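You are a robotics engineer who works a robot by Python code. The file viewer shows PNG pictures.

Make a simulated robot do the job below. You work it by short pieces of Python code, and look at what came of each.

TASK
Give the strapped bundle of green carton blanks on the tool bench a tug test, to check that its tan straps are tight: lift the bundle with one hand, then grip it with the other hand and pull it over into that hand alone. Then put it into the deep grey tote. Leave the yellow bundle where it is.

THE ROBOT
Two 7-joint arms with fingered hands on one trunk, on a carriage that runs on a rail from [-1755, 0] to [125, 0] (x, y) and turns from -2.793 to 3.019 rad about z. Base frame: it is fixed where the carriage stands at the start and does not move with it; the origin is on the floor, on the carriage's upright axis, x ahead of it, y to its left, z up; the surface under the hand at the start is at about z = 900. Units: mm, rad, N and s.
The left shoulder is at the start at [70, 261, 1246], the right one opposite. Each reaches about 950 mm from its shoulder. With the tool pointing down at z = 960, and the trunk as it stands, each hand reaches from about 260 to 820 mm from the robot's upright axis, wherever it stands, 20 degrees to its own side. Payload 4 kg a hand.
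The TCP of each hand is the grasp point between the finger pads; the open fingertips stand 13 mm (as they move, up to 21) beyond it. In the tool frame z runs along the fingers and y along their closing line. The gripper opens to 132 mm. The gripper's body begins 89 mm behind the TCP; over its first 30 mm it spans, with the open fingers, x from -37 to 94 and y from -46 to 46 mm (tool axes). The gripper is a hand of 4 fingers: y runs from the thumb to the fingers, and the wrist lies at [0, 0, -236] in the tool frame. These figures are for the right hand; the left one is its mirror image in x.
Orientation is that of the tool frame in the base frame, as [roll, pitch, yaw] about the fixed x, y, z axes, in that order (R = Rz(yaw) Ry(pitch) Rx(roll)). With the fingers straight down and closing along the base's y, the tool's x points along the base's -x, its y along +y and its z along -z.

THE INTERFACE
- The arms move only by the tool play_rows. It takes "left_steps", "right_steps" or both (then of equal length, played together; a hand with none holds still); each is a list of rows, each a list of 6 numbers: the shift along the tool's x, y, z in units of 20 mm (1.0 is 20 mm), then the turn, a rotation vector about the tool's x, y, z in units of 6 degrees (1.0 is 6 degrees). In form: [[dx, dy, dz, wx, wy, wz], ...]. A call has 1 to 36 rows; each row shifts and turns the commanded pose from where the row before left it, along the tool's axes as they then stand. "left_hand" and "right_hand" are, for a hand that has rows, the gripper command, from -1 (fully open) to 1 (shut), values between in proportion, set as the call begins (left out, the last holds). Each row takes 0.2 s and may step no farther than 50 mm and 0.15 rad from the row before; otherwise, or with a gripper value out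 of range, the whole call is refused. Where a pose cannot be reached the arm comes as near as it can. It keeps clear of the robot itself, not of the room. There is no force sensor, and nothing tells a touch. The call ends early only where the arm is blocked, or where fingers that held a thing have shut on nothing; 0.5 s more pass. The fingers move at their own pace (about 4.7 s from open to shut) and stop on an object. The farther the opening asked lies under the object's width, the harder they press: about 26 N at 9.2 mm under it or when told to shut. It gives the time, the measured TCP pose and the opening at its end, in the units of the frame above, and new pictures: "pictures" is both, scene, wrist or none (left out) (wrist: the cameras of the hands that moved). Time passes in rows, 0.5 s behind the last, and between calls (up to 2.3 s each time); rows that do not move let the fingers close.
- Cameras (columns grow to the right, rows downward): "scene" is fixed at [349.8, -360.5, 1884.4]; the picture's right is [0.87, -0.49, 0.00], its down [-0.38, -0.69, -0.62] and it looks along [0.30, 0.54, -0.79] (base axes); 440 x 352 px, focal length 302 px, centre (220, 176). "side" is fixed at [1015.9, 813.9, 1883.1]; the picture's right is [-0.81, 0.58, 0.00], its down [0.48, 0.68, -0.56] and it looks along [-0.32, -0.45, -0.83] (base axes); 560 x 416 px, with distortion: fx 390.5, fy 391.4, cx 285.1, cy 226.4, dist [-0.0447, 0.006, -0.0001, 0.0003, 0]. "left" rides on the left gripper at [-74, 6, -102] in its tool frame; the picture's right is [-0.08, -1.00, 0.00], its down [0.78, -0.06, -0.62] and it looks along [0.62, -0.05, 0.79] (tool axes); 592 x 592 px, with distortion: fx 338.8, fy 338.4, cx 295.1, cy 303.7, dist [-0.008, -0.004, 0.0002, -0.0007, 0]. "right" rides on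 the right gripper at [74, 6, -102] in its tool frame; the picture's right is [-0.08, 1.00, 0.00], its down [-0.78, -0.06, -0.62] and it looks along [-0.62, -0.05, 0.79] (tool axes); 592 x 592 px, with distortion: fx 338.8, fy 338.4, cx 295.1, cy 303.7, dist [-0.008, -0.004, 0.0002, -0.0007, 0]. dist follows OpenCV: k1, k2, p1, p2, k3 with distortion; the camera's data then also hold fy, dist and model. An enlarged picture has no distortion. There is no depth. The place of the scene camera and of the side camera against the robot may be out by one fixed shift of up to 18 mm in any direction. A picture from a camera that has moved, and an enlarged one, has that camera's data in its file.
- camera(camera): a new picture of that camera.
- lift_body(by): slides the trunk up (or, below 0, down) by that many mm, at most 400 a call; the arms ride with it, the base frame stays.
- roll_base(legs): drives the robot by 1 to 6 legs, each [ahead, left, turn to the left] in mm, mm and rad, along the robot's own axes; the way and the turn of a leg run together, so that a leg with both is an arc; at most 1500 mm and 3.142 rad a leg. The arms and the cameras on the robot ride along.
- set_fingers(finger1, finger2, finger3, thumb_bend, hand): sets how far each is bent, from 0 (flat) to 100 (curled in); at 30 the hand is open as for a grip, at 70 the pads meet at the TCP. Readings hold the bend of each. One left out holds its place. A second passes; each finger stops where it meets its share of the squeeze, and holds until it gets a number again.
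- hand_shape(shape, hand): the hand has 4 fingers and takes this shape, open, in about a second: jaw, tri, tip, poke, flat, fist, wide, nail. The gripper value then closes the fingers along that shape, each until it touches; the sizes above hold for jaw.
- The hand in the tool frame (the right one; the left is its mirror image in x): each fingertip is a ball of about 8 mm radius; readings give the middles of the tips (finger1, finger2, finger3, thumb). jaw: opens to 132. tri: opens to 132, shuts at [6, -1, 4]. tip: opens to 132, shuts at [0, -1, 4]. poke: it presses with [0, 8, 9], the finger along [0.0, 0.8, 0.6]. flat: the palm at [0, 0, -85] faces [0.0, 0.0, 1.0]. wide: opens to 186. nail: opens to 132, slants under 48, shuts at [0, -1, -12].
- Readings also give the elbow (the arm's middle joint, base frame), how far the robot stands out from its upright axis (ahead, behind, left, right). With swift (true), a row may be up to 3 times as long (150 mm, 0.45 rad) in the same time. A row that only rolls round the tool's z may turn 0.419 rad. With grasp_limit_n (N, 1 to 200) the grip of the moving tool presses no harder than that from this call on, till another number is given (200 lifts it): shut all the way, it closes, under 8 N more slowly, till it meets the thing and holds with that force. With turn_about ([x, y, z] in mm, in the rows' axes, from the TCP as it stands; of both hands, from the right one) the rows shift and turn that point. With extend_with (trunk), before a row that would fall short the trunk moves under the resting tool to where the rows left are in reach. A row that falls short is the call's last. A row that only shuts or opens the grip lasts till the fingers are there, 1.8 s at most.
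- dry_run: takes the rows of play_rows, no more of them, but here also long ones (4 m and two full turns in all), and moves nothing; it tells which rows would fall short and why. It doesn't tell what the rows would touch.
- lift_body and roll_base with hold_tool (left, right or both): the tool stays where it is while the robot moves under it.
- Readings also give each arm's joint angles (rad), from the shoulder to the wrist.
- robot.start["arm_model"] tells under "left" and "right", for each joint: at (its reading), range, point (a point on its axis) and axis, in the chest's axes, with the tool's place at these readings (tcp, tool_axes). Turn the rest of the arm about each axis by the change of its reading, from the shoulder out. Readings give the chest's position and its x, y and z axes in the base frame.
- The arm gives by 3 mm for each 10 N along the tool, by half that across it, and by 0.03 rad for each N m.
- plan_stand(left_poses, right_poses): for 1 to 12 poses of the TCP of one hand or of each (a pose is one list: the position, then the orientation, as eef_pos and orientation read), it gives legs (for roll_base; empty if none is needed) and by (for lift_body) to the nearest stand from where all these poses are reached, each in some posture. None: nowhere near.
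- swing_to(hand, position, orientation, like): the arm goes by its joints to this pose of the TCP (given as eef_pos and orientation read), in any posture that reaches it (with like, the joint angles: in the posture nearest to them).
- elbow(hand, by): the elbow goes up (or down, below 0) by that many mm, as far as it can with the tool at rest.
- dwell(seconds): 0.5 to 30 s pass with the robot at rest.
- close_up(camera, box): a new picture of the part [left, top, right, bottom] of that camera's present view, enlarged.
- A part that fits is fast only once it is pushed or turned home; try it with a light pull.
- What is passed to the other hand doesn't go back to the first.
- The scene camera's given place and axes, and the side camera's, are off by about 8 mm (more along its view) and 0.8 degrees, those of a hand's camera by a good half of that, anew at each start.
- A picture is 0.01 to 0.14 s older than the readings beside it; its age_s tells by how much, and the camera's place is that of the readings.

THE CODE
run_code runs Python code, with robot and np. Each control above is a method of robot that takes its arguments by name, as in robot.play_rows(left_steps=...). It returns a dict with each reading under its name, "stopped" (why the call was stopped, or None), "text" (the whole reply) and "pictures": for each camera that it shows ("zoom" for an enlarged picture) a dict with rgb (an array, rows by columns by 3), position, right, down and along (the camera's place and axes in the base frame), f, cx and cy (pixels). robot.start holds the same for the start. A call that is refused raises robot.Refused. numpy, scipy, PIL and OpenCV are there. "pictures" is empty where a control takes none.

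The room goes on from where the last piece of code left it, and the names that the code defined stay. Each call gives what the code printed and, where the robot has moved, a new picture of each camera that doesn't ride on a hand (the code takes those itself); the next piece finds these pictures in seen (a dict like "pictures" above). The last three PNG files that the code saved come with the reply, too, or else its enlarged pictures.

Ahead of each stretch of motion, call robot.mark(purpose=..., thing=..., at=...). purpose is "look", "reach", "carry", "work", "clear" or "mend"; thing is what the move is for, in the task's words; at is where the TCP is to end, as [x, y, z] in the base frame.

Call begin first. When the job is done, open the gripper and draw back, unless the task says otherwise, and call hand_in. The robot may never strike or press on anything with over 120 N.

Request:
begin()

```text
The code runs in /workdir/runs/start0.
time: 0.0
left_eef_pos: [451.9, 359.3, 1388.7]
left_orientation: [3.141, 0.002, 3.141]
left_grip_width: 132.0
left_shape: jaw
left_bend: [30.0, 30.0, 30.0, 30.0]
left_fingertips: [[-22.9, 73.2, 5.0], [0.5, 74.3, 5.3], [23.2, 74.2, 4.9], [-0.6, -75.5, 4.5]]
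left_joint angles: [-0.22, 2.431, 0.52, 1.428, -0.745, 1.801, -1.278]
left_elbow: [160.7, 490.7, 1526.8]
right_eef_pos: [669.5, -62.2, 1342.1]
right_orientation: [-3.14, 0.0, 3.142]
right_grip_width: 131.8
right_shape: jaw
right_bend: [30.0, 30.0, 30.0, 30.0]
right_fingertips: [[23.0, 74.6, 5.0], [-0.2, 73.8, 4.9], [-22.6, 73.9, 5.2], [-0.2, -75.0, 4.2]]
right_joint angles: [2.084, -0.093, -1.485, 0.578, 1.841, -2.011, -0.817]
right_elbow: [388.7, -195.6, 1429.8]
trunk travel left (down, up): [-724.0, 216.0]
robot x, y, heading: [-2.4, 1.5, 0.002]
stands out: [720.0, 1965.0, 572.0, 324.0]
chest position: [-0.1, -0.3, 1245.6]
chest axes: [[1.0, 0.0, 0.0], [0.0, 1.0, 0.0], [0.0, 0.0, 1.0]]
at 0 s; pictures: scene, side
```

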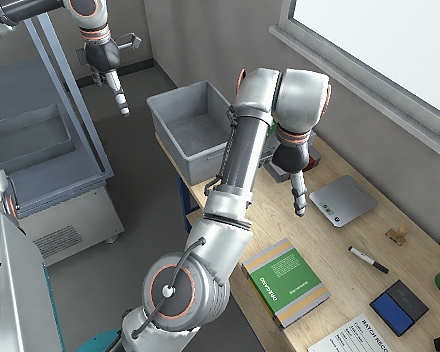

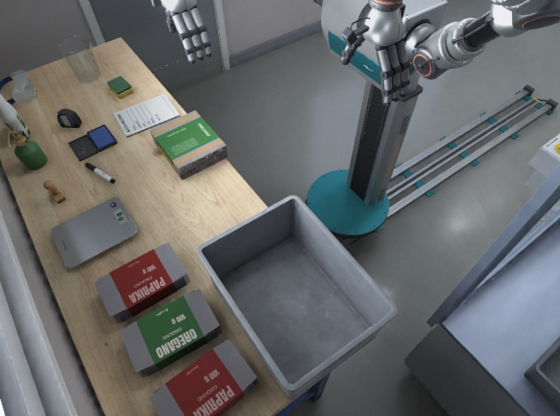

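```python
import numpy as np, json
from PIL import Image
print(robot.start.keys())
print(robot.start['arm_model'])
for k,v in robot.start['pictures'].items():
    print(k,{a:b for a,b in v.items() if a!='rgb'})
r=robot.close_up(camera='scene',box=[230,225,340,335]); 
z1=r['pictures']['zoom'];print({a:b for a,b in z1.items() if a!='rgb'}, z1['rgb'].shape)
r=robot.close_up(camera='side',box=[140,95,240,195]); 
z2=r['pictures']['zoom'];print({a:b for a,b in z2.items() if a!='rgb'}, z2['rgb'].shape)
```

```text
dict_keys(['stopped', 'text', 'time', 'left_eef_pos', 'left_orientation', 'left_grip_width', 'left_shape', 'left_bend', 'left_fingertips', 'left_joint angles', 'left_elbow', 'right_eef_pos', 'right_orientation', 'right_grip_width', 'right_shape', 'right_bend', 'right_fingertips', 'right_joint angles', 'right_elbow', 'trunk travel left (down, up)', 'robot x, y, heading', 'stands out', 'chest position', 'chest axes', 'pictures', 'arm_model'])
{'left': {'at': [-0.22061, 2.43212, 0.52011, 1.42838, -0.74491, 1.80118, -1.27723], 'range': [[-1.15192, 2.96706], [-0.40143, 2.56563], [-2.56563, 2.56563], [0.03491, 2.51327], [-2.86234, 2.86234], [-2.00713, 2.00713], [-3.00197, 3.00197]], 'point': [[70.0, 187.9, 0.0], [70.0, 261.0, 0.0], [88.6, 333.8, 82.8], [160.6, 491.9, 279.8], [260.2, 484.1, 326.5], [450.9, 359.1, 378.2], [451.0, 359.0, 323.2]], 'axis': [[0.0, -1.0, 0.0], [0.9758, 0.0, -0.2188], [-0.166, -0.6515, -0.7403], [0.3612, 0.6584, -0.6604], [-0.9319, 0.2807, -0.2298], [0.2886, 0.9574, -0.0009], [-0.0012, 0.0013, 1.0]], 'slides': [False, False, False, False, False, False, False], 'tcp': [451.2, 358.8, 141.8], 'tool_axes': [[-1.0, -0.0007, -0.0012], [-0.0007, 1.0, -0.0013], [0.0012, -0.0013, -1.0]]}, 'right': {'at': [2.08392, -0.09303, -1.48475, 0.57683, 1.8415, -2.00992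, -0.81699], 'range': [[-1.15192, 2.96706], [-0.40143, 2.56563], [-2.56563, 2.56563], [0.03491, 2.51327], [-2.86234, 2.86234], [-2.00713, 2.00713], [-3.00197, 3.00197]], 'point': [[70.0, -188.0, 0.0], [70.0, -261.1, 0.0], [167.0, -250.7, 54.6], [389.4, -195.4, 183.0], [477.2, -154.4, 235.6], [669.8, -62.6, 331.3], [669.8, -62.6, 276.3]], 'axis': [[0.0, -1.0, 0.0], [0.4909, 0.0, -0.8712], [0.8674, 0.0929, 0.4888], [-0.4821, -0.0856, 0.8719], [0.6601, 0.6189, 0.4258], [0.684, -0.7295, 0.0], [0.0004, 0.0004, -1.0]], 'slides': [False, False, False, False, False, False, False], 'tcp': [669.9, -62.5, 94.9], 'tool_axes': [[-1.0, 0.0006, -0.0004], [0.0006, 1.0, 0.0004], [0.0004, 0.0004, -1.0]]}}
scene {'position': array([ 349.8, -360.5, 1884.4]), 'right': array([ 0.8728, -0.4881,  0.    ]), 'down': array([-0.3832, -0.6852, -0.6194]), 'along': array([ 0.3024,  0.5406, -0.7851]), 'f': 302.0, 'cx': 220.0, 'cy': 176.0, 'age_s': 0.053}
right {'position': array([ 595.5,  -55.9, 1442.9]), 'right': array([0.077 , 0.9971, 0.    ]), 'down': array([ 0.7845, -0.0606,  0.6173]), 'along': array([ 0.6154, -0.0475, -0.7868]), 'f': 338.8, 'cx': 295.1, 'cy': 303.7, 'fy': 338.4, 'dist': array([-0.008 , -0.004 ,  0.0002, -0.0007,  0.    ]), 'model': 'radial', 'age_s': 0.019}
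left {'position': array([ 524.8,  365.4, 1490.3]), 'right': array([ 7.760e-02, -9.969e-01, -8.000e-04]), 'down': array([-0.7854, -0.0616,  0.616 ]), 'along': array([-0.6141, -0.0471, -0.7878]), 'f': 338.8, 'cx': 295.1, 'cy': 303.7, 'fy': 338.4, 'dist': array([-0.008 , -0.004 ,  0.0002, -0.0007,  0.    ]), 'model': 'radial', 'age_s': 0.04}
side {'position': array([1015.9,  813.9, 1883.1]), 'right': array([-0.8129,  0.5823,  0.    ]), 'down': array([ 0.4839,  0.6755, -0.5564]), 'along': array([-0.324 , -0.4523, -0.8309]), 'f': 390.5, 'cx': 285.1, 'cy': 226.4, 'fy': 391.4, 'dist': array([-0.0447,  0.006 , -0.0001,  0.0003,  0.    ]), 'model': 'radial', 'age_s': 0.03}
{'position': array([ 349.8, -360.5, 1884.4]), 'right': array([ 0.8728, -0.4881,  0.    ]), 'down': array([-0.3832, -0.6852, -0.6194]), 'along': array([ 0.3024,  0.5406, -0.7851]), 'f': 966.5, 'cx': 12.0, 'cy': -156.8, 'age_s': 0.053} (352, 440, 3)
{'position': array([1015.9,  813.9, 1883.1]), 'right': array([-0.8129,  0.5823,  0.    ]), 'down': array([ 0.4839,  0.6755, -0.5564]), 'along': array([-0.324 , -0.4523, -0.8309]), 'f': 1596.3, 'cx': 672.2, 'cy': 541.8, 'age_s': 0.03} (414, 560, 3)
at 0 s; pictures: 002_zoom.png, 003_zoom.png
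```

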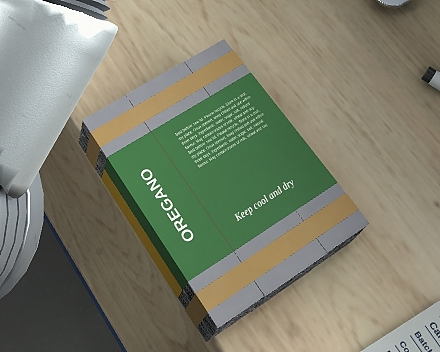

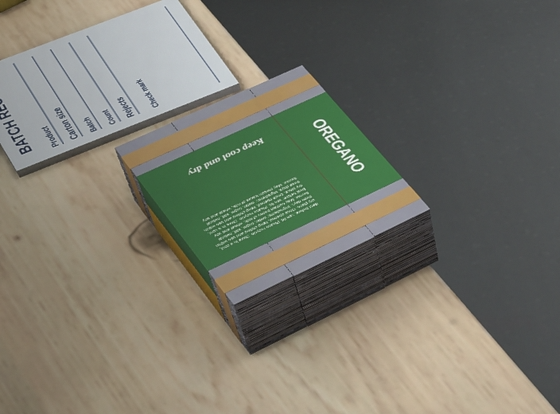

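```python
import cv2
def sv(p,name,s=2):
    im=Image.fromarray(p['rgb']); im=im.resize((im.width*s,im.height*s),Image.LANCZOS); im.save(name)
def cu(cam,box,name,s=2):
    r=robot.close_up(camera=cam,box=box); z=r['pictures']['zoom']; sv(z,name,s); return z
zs=cu('scene',[236,230,336,330],'a.png',3)
zd=cu('side',[145,105,240,185],'b.png',2)
im=np.hstack([robot.start['pictures']['left']['rgb'],robot.start['pictures']['right']['rgb']]); Image.fromarray(im).save('c.png')
for z in (zs,zd): print({a:b for a,b in z.items() if a!='rgb'}, z['rgb'].shape)
```

```text
{'position': array([ 349.8, -360.5, 1884.4]), 'right': array([ 0.8728, -0.4881,  0.    ]), 'down': array([-0.3832, -0.6852, -0.6194]), 'along': array([ 0.3024,  0.5406, -0.7851]), 'f': 1063.2, 'cx': -12.3, 'cy': -190.1, 'age_s': 0.053} (352, 440, 3)
{'position': array([1015.9,  813.9, 1883.1]), 'right': array([-0.8129,  0.5823,  0.    ]), 'down': array([ 0.4839,  0.6755, -0.5564]), 'along': array([-0.324 , -0.4523, -0.8309]), 'f': 1994.9, 'cx': 756.8, 'cy': 624.7, 'age_s': 0.03} (414, 560, 3)
at 0 s; pictures: a.png, b.png, c.png
```

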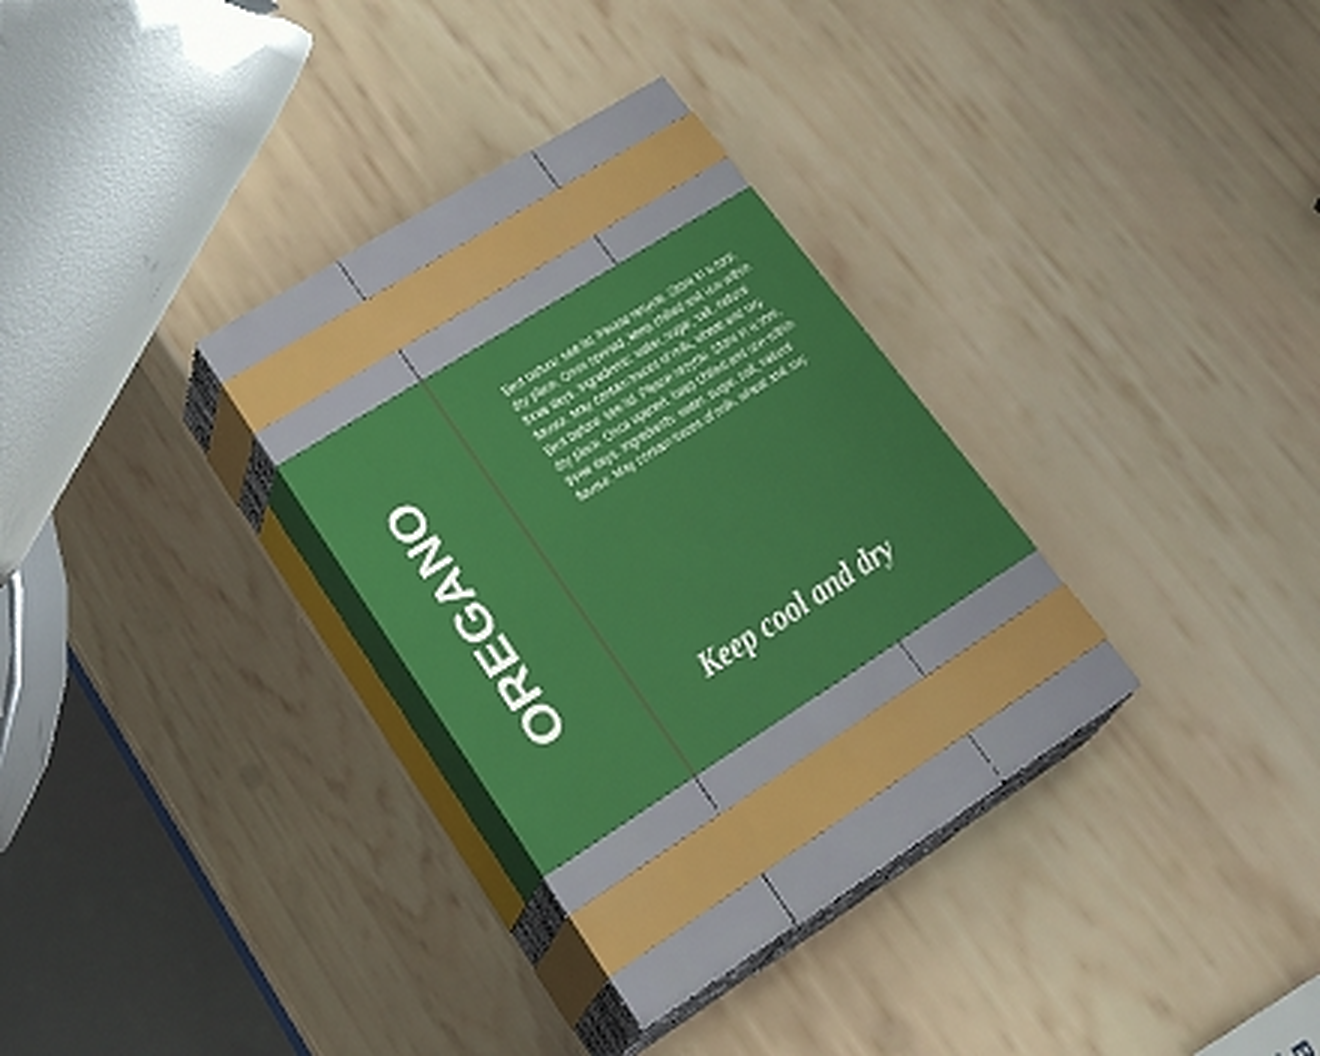

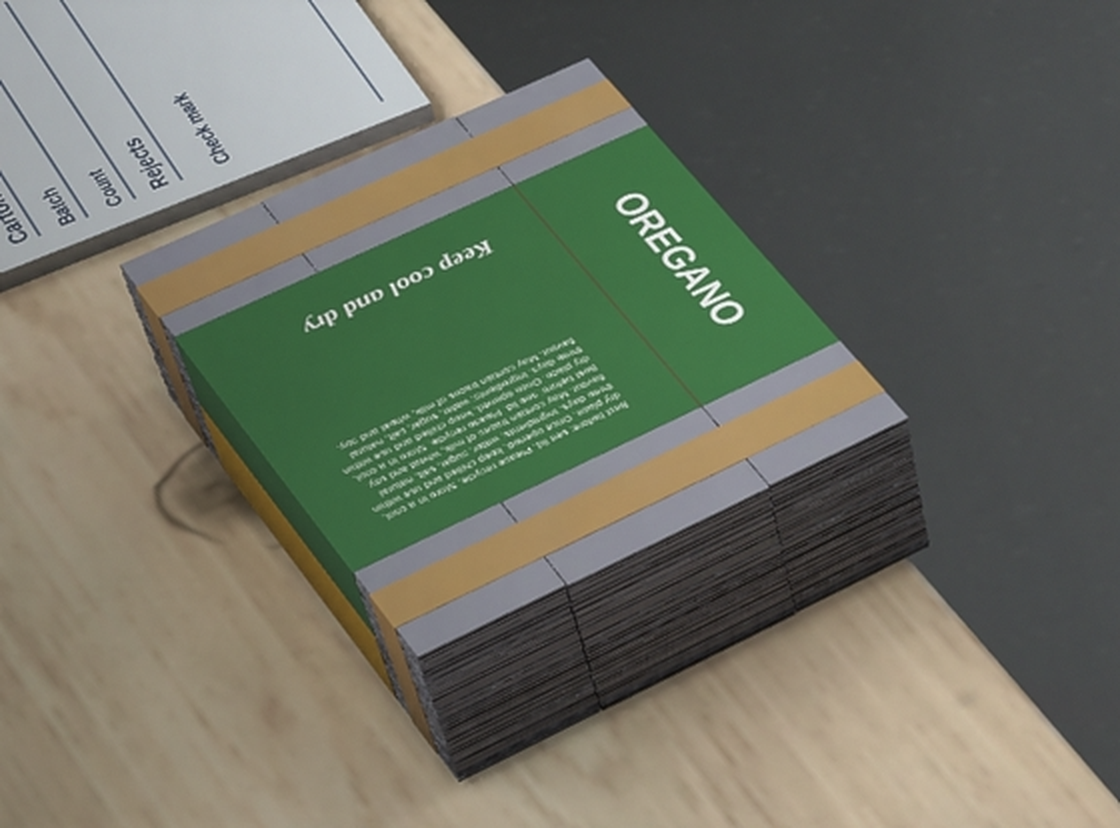

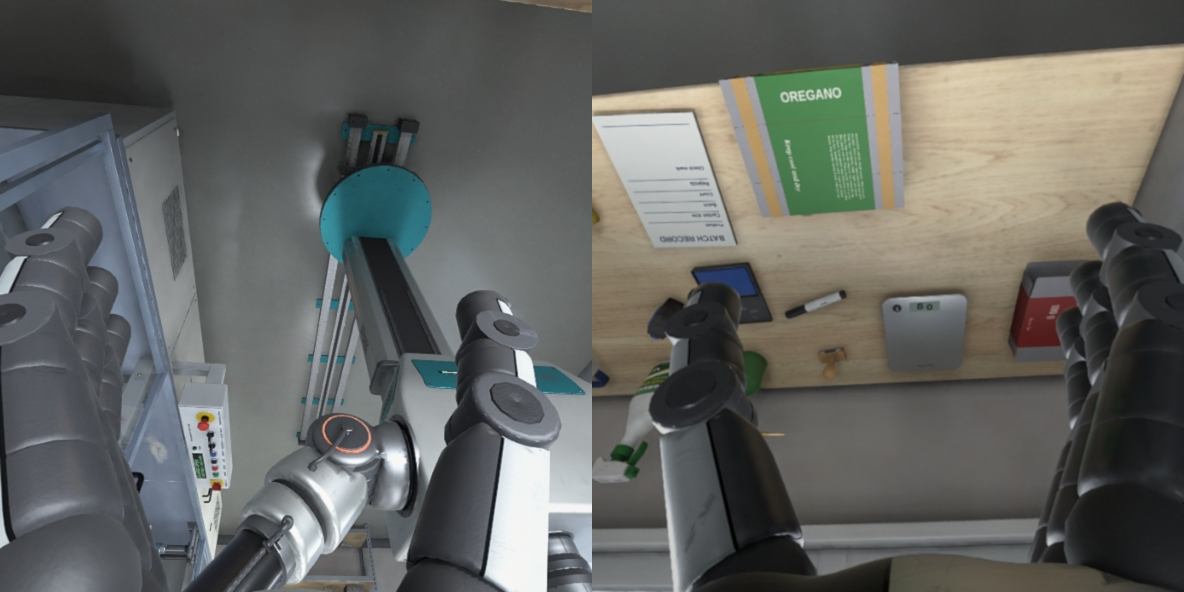

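```python
def ray(p,u,v,s=1):
    if s!=1: u=(u+0.5)/s-0.5; v=(v+0.5)/s-0.5
    fx=p['f']; fy=p.get('fy',fx)
    if 'dist' in p:
        K=np.array([[fx,0,p['cx']],[0,fy,p['cy']],[0,0,1]])
        x,y=cv2.undistortPoints(np.array([[[u,v]]],float),K,np.array(p['dist']))[0,0]
    else: x=(u-p['cx'])/fx; y=(v-p['cy'])/fy
    d=x*np.array(p['right'])+y*np.array(p['down'])+np.array(p['along'])
    return np.array(p['position'],float), d/np.linalg.norm(d)
def tri(rays):
    A=np.zeros((3,3));b=np.zeros(3)
    for o,d in rays:
        M=np.eye(3)-np.outer(d,d);A+=M;b+=M@o
    X=np.linalg.solve(A,b)
    return X,[round(float(np.linalg.norm(np.cross(X-o,d))),1) for o,d in rays]
def onz(r,z):
    o,d=r; return o+d*(z-o[2])/d[2]
def proj(p,X,s=1):
    d=np.array(X,float)-np.array(p['position'])
    x=d@np.array(p['right']);y=d@np.array(p['down']);z=d@np.array(p['along'])
    x/=z;y/=z
    if 'dist' in p:
        k1,k2,p1,p2,k3=p['dist'];r2=x*x+y*y;k=1+k1*r2+k2*r2*r2+k3*r2**3
        x,y=x*k+2*p1*x*y+p2*(r2+2*x*x), y*k+p1*(r2+2*y*y)+2*p2*x*y
    u=p['cx']+p['f']*x; v=p['cy']+p.get('fy',p['f'])*y
    return np.array([(u+.5)*s-.5,(v+.5)*s-.5])
np.set_printoptions(precision=1,suppress=True)
S={'A':(197,346),'B':(663,77),'C':(1140,686),'D':(641,1026),'A0':(183,420)}
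Dd={'A':(909,417),'B':(418,658),'C':(121,265),'D':(590,58),'A0':(929,545)}
for k in S:
    print(k,*tri([ray(zs,*S[k],3),ray(zd,*Dd[k],2)]))
zr=cu('right',[110,40,330,240],'a.png',2)
zt=cu('side',[185,185,410,405],'b.png',2)
zt2=cu('scene',[130,70,260,195],'c.png',3)
```

```text
A [610.6 -67.7 950.7] [13.8, 13.8]
B [789.8 -63.7 951. ] [14.1, 14.1]
C [ 791.9 -282.9  949.4] [12.1, 12.1]
D [ 613.2 -285.4  950. ] [11.8, 11.8]
A0 [610.4 -67.7 891.2] [14.7, 14.7]
at 0 s; pictures: a.png, b.png, c.png
```

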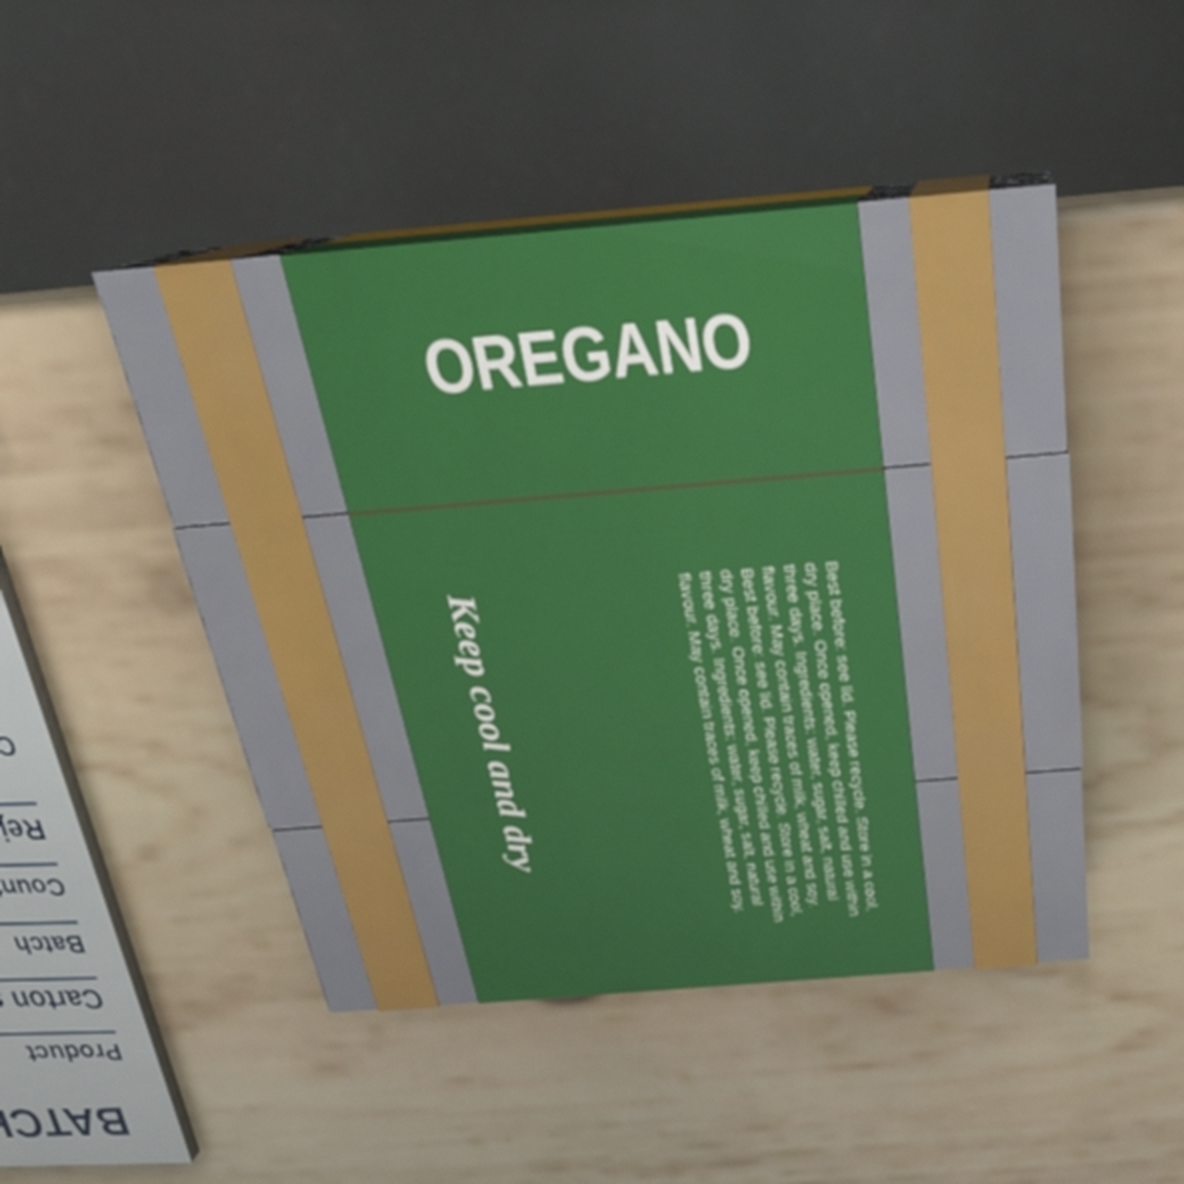

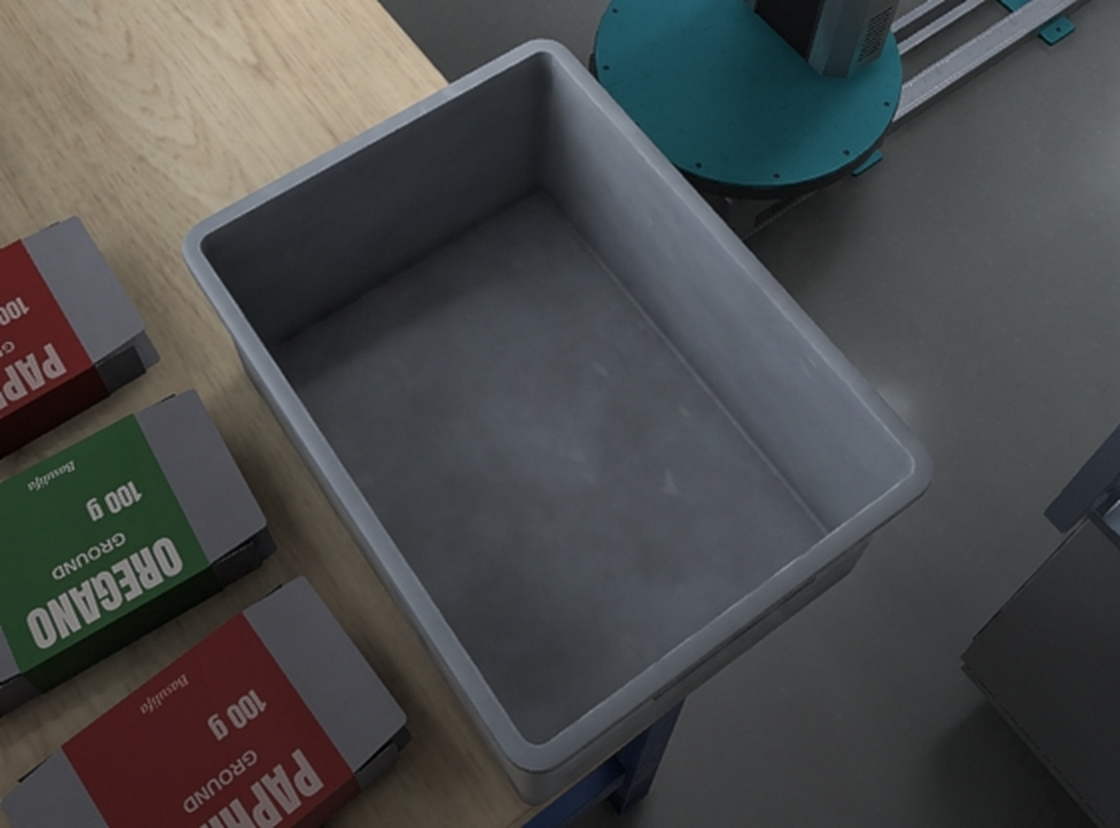

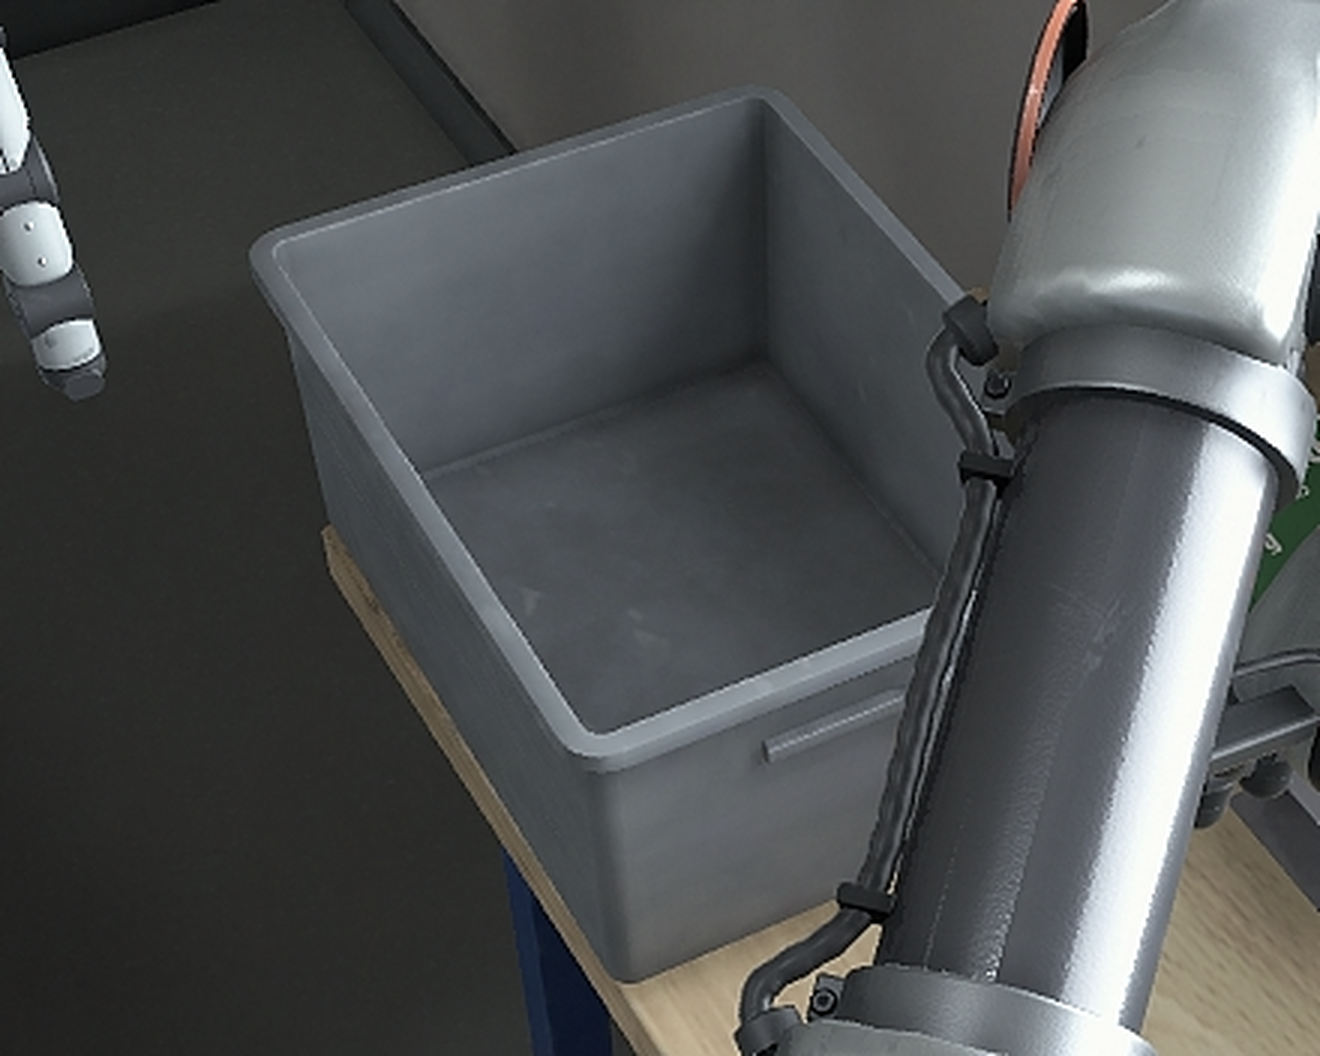

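```python
Rr={'A':(1055,184),'B':(1089,958),'C':(329,1011),'D':(92,273),'A0':(1050,171)}
for k in S:
    print(k,*tri([ray(zs,*S[k],3),ray(zr,*Rr[k],2)]),*tri([ray(zd,*Dd[k],2),ray(zr,*Rr[k],2)]))
for z in (950,960,970):
    P={k:onz(ray(zr,*Rr[k],2),z) for k in 'ABCD'}
    print(z,P,[round(np.linalg.norm(P[a]-P[b]),1) for a,b in ('AB','BC','CD','DA')])
T1={'nr':(545,49),'fr':(195,243),'fl':(532,750),'nl':(919,467),'bnr':(541,192)}
T2={'nr':(592,738),'fl':(763,92),'nl':(270,246)}
for k in T2: print(k,*tri([ray(zt,*T1[k],2),ray(zt2,*T2[k],3)]))
sv(robot.start['pictures']['scene'],'a.png',3); sv(robot.start['pictures']['side'],'b.png',3); sv(robot.start['pictures']['right'],'c.png',2)
```

```text
A [619.3 -41.1 881. ] [3.2, 3.2] [625.  -48.7 974.6] [8.3, 8.3]
B [807.8 -42.9 902.9] [8.8, 8.8] [798.6 -50.  968. ] [8.8, 8.8]
C [ 801.4 -275.6  919.9] [7.2, 7.2] [ 799.3 -266.1  963.5] [9.1, 9.1]
D [ 616.3 -278.3  912.6] [4.0, 4.0] [ 624.9 -261.   971.4] [9.1, 9.1]
A0 [618.9 -40.5 815.8] [3.6, 3.6] [625.4 -48.5 917.1] [8.7, 8.7]
950 {'A': array([618.7, -44.5, 950. ]), 'B': array([797.9, -45.1, 950. ]), 'C': array([ 796.9, -264.8,  950. ]), 'D': array([ 618.3, -264.4,  950. ])} [np.float64(179.3), np.float64(219.7), np.float64(178.6), np.float64(219.9)]
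960 {'A': array([618.2, -44.8, 960. ]), 'B': array([793.8, -45.3, 960. ]), 'C': array([ 792.8, -260.5,  960. ]), 'D': array([ 617.8, -260.2,  960. ])} [np.float64(175.6), np.float64(215.2), np.float64(175.0), np.float64(215.4)]
970 {'A': array([617.7, -45. , 970. ]), 'B': array([789.7, -45.5, 970. ]), 'C': array([ 788.7, -256.3,  970. ]), 'D': array([ 617.3, -256. ,  970. ])} [np.float64(172.0), np.float64(210.8), np.float64(171.4), np.float64(211.0)]
nr [ 614.1  320.4 1074.4] [17.2, 17.2]
fl [ 894.8  694.5 1076.5] [19.3, 19.3]
nl [ 615.4  697.9 1072.3] [19.4, 19.4]
at 0 s; pictures: a.png, b.png, c.png
```

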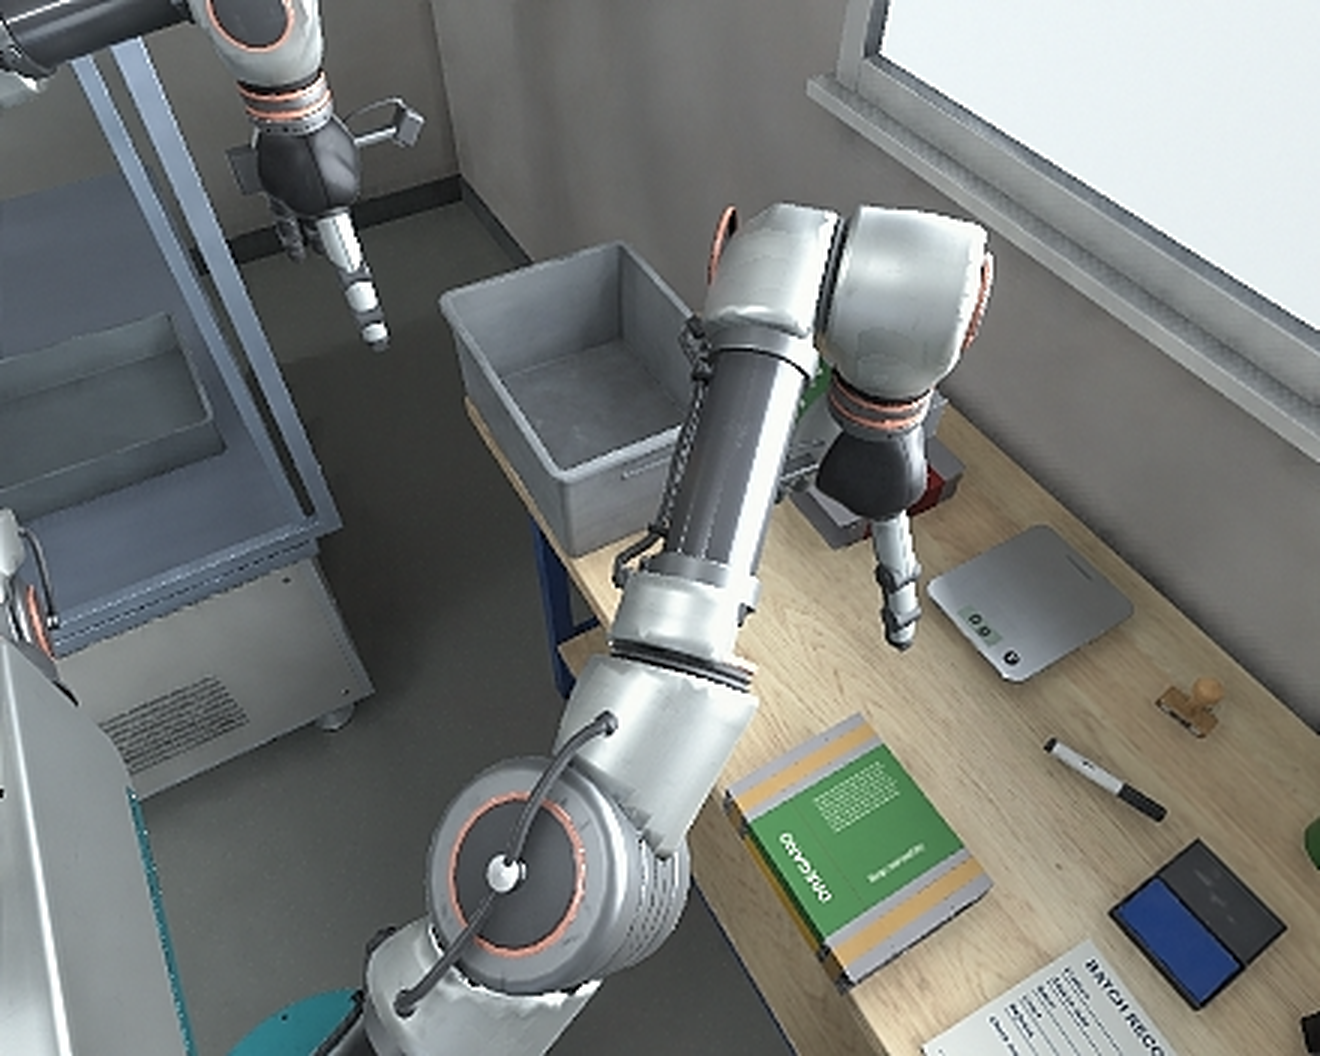

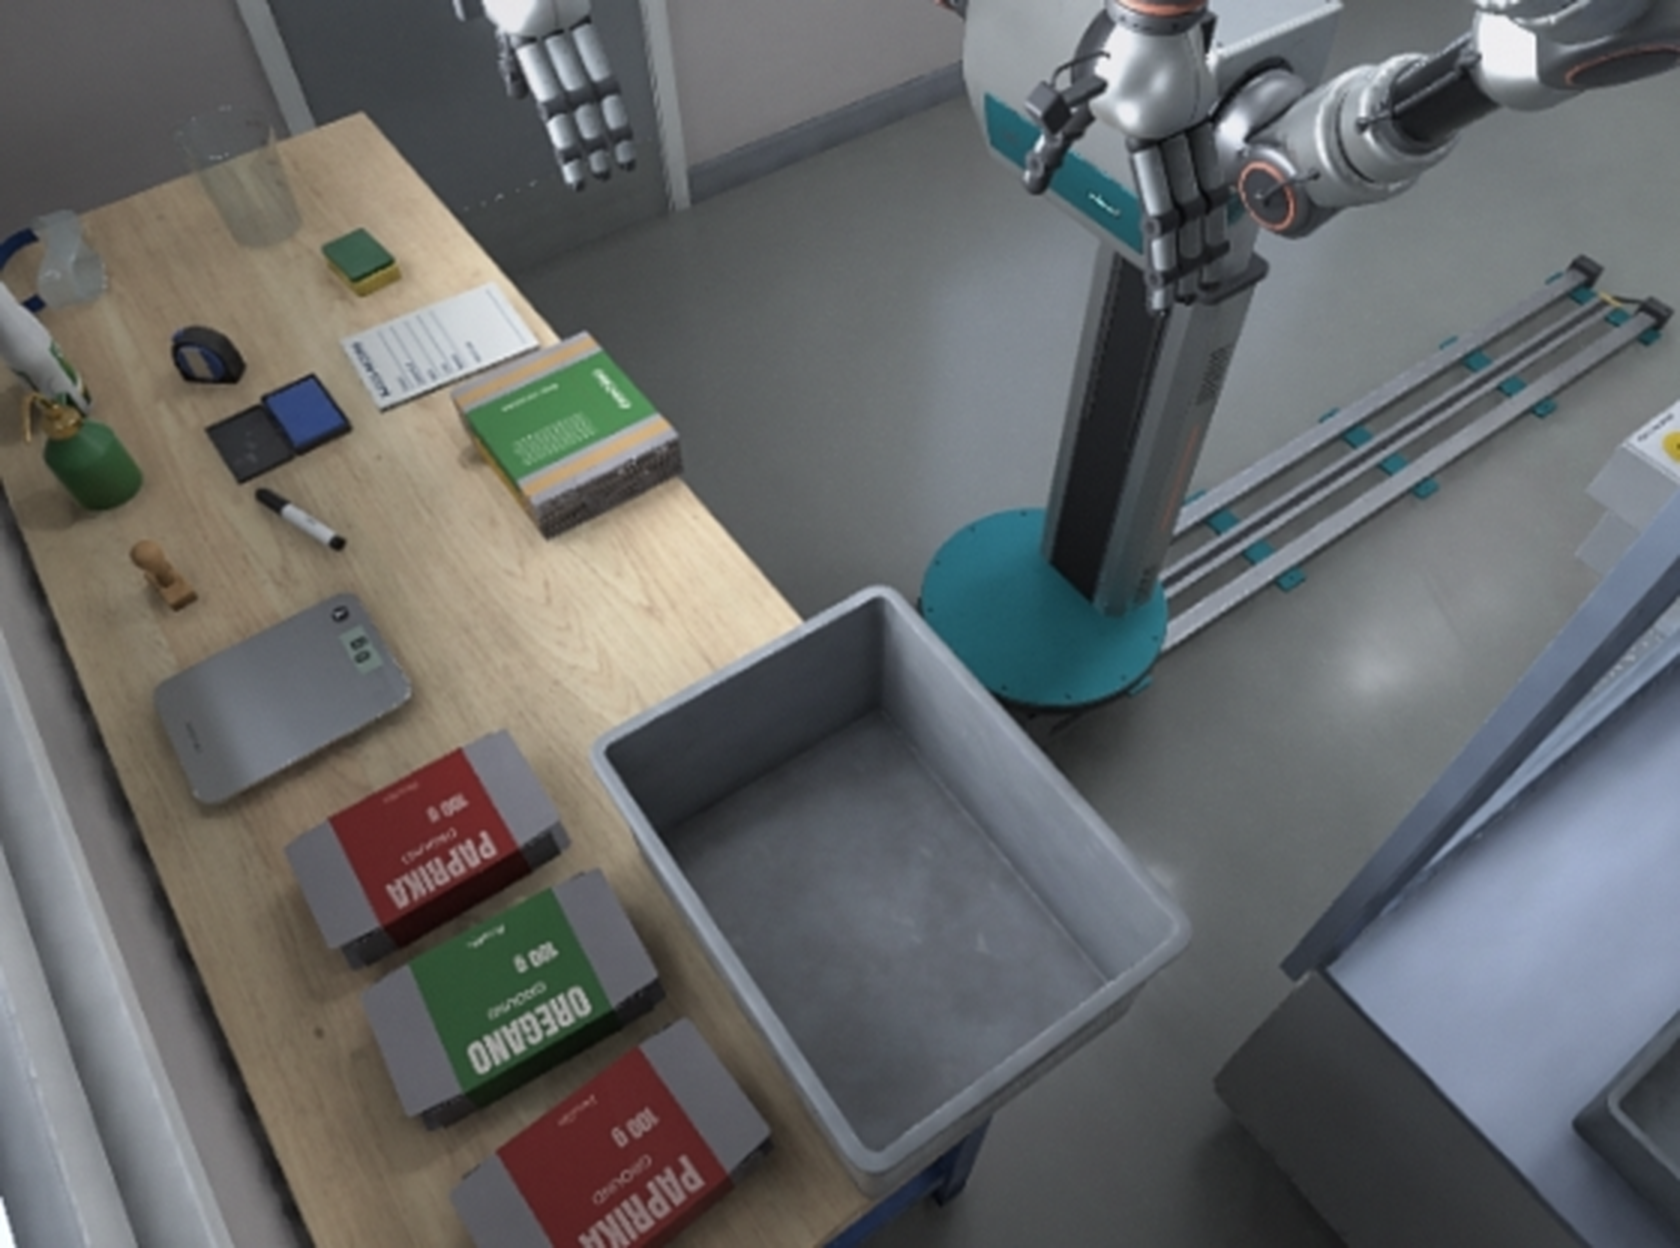

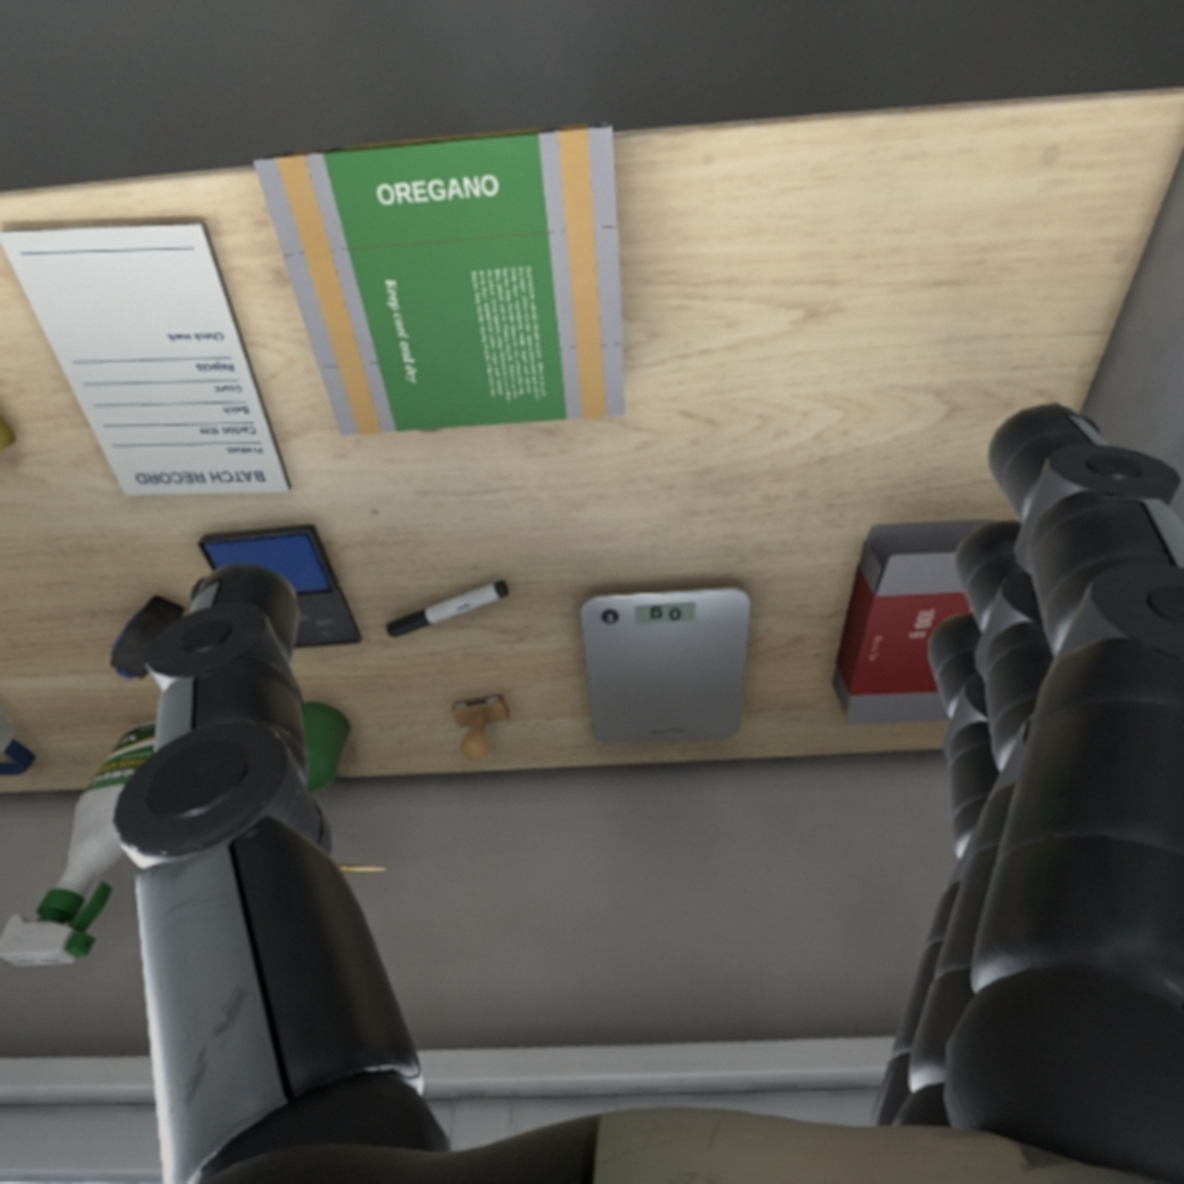

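```python
from scipy.spatial.transform import Rotation as Rot
def pose(r,h): return np.array(r[h+'_eef_pos'],float), Rot.from_euler('xyz',r[h+'_orientation']).as_matrix()
st=robot.start
def tips(r,h):
    p,R=pose(r,h); return [p+R@np.array(t) for t in r[h+'_fingertips']]
from PIL import ImageDraw
def draw(p,pts,name,s=2,lines=None,rad=None):
    im=Image.fromarray(p['rgb']); im=im.resize((im.width*s,im.height*s),Image.LANCZOS); d=ImageDraw.Draw(im)
    for X in pts:
        u,v=proj(p,X,s); d.line([u-4,v,u+4,v],fill='red'); d.line([u,v-4,u,v+4],fill='red')
        if rad:
            rr=rad*p['f']*s/((np.array(X)-p['position'])@p['along']); d.ellipse([u-rr,v-rr,u+rr,v+rr],outline='red')
    for a,b in (lines or []):
        P=[tuple(proj(p,np.array(a)*(1-t)+np.array(b)*t,s)) for t in np.linspace(0,1,12) if (np.array(a)*(1-t)+np.array(b)*t-p['position'])@p['along']>15]
        if len(P)>1: d.line(P,fill='red')
    im.save(name)
h1=robot.close_up(camera='side',box=[330,10,430,110])['pictures']['zoom']; draw(h1,tips(st,'left'),'a.png',2,rad=8)
h2=robot.close_up(camera='side',box=[150,0,240,70])['pictures']['zoom']; draw(h2,tips(st,'right'),'b.png',2,rad=8)
h3=robot.close_up(camera='scene',box=[250,135,350,225])['pictures']['zoom']; draw(h3,tips(st,'right'),'c1.png',2,rad=8)
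h4=robot.close_up(camera='scene',box=[60,25,160,125])['pictures']['zoom']; draw(h4,tips(st,'left'),'c2.png',2,rad=8)
Image.fromarray(np.hstack([np.array(Image.open('c1.png')),np.array(Image.open('c2.png'))])).save('c.png')
p,R=pose(st,'right'); pr=st['pictures']['right']
def intool(u,v,x):
    o,d=ray(pr,u,v,2); o=R.T@(o-p); d=R.T@d; return o+d*(x-o[0])/d[0]
print('thumb',intool(207,637,10),intool(198,781,11),intool(245,600,0))
print('f1',intool(1113,466,32),intool(1175,603,33),intool(1040,450,23))
```

```text
thumb [ 10.  -58.8 -20.3] [ 11.  -46.2 -49.4] [  0.  -66.3   3. ]
f1 [ 32.   67.3 -25.3] [ 33.  56. -53.] [23.  73.1 -2.5]
at 0 s; pictures: c1.png, c2.png, c.png
```

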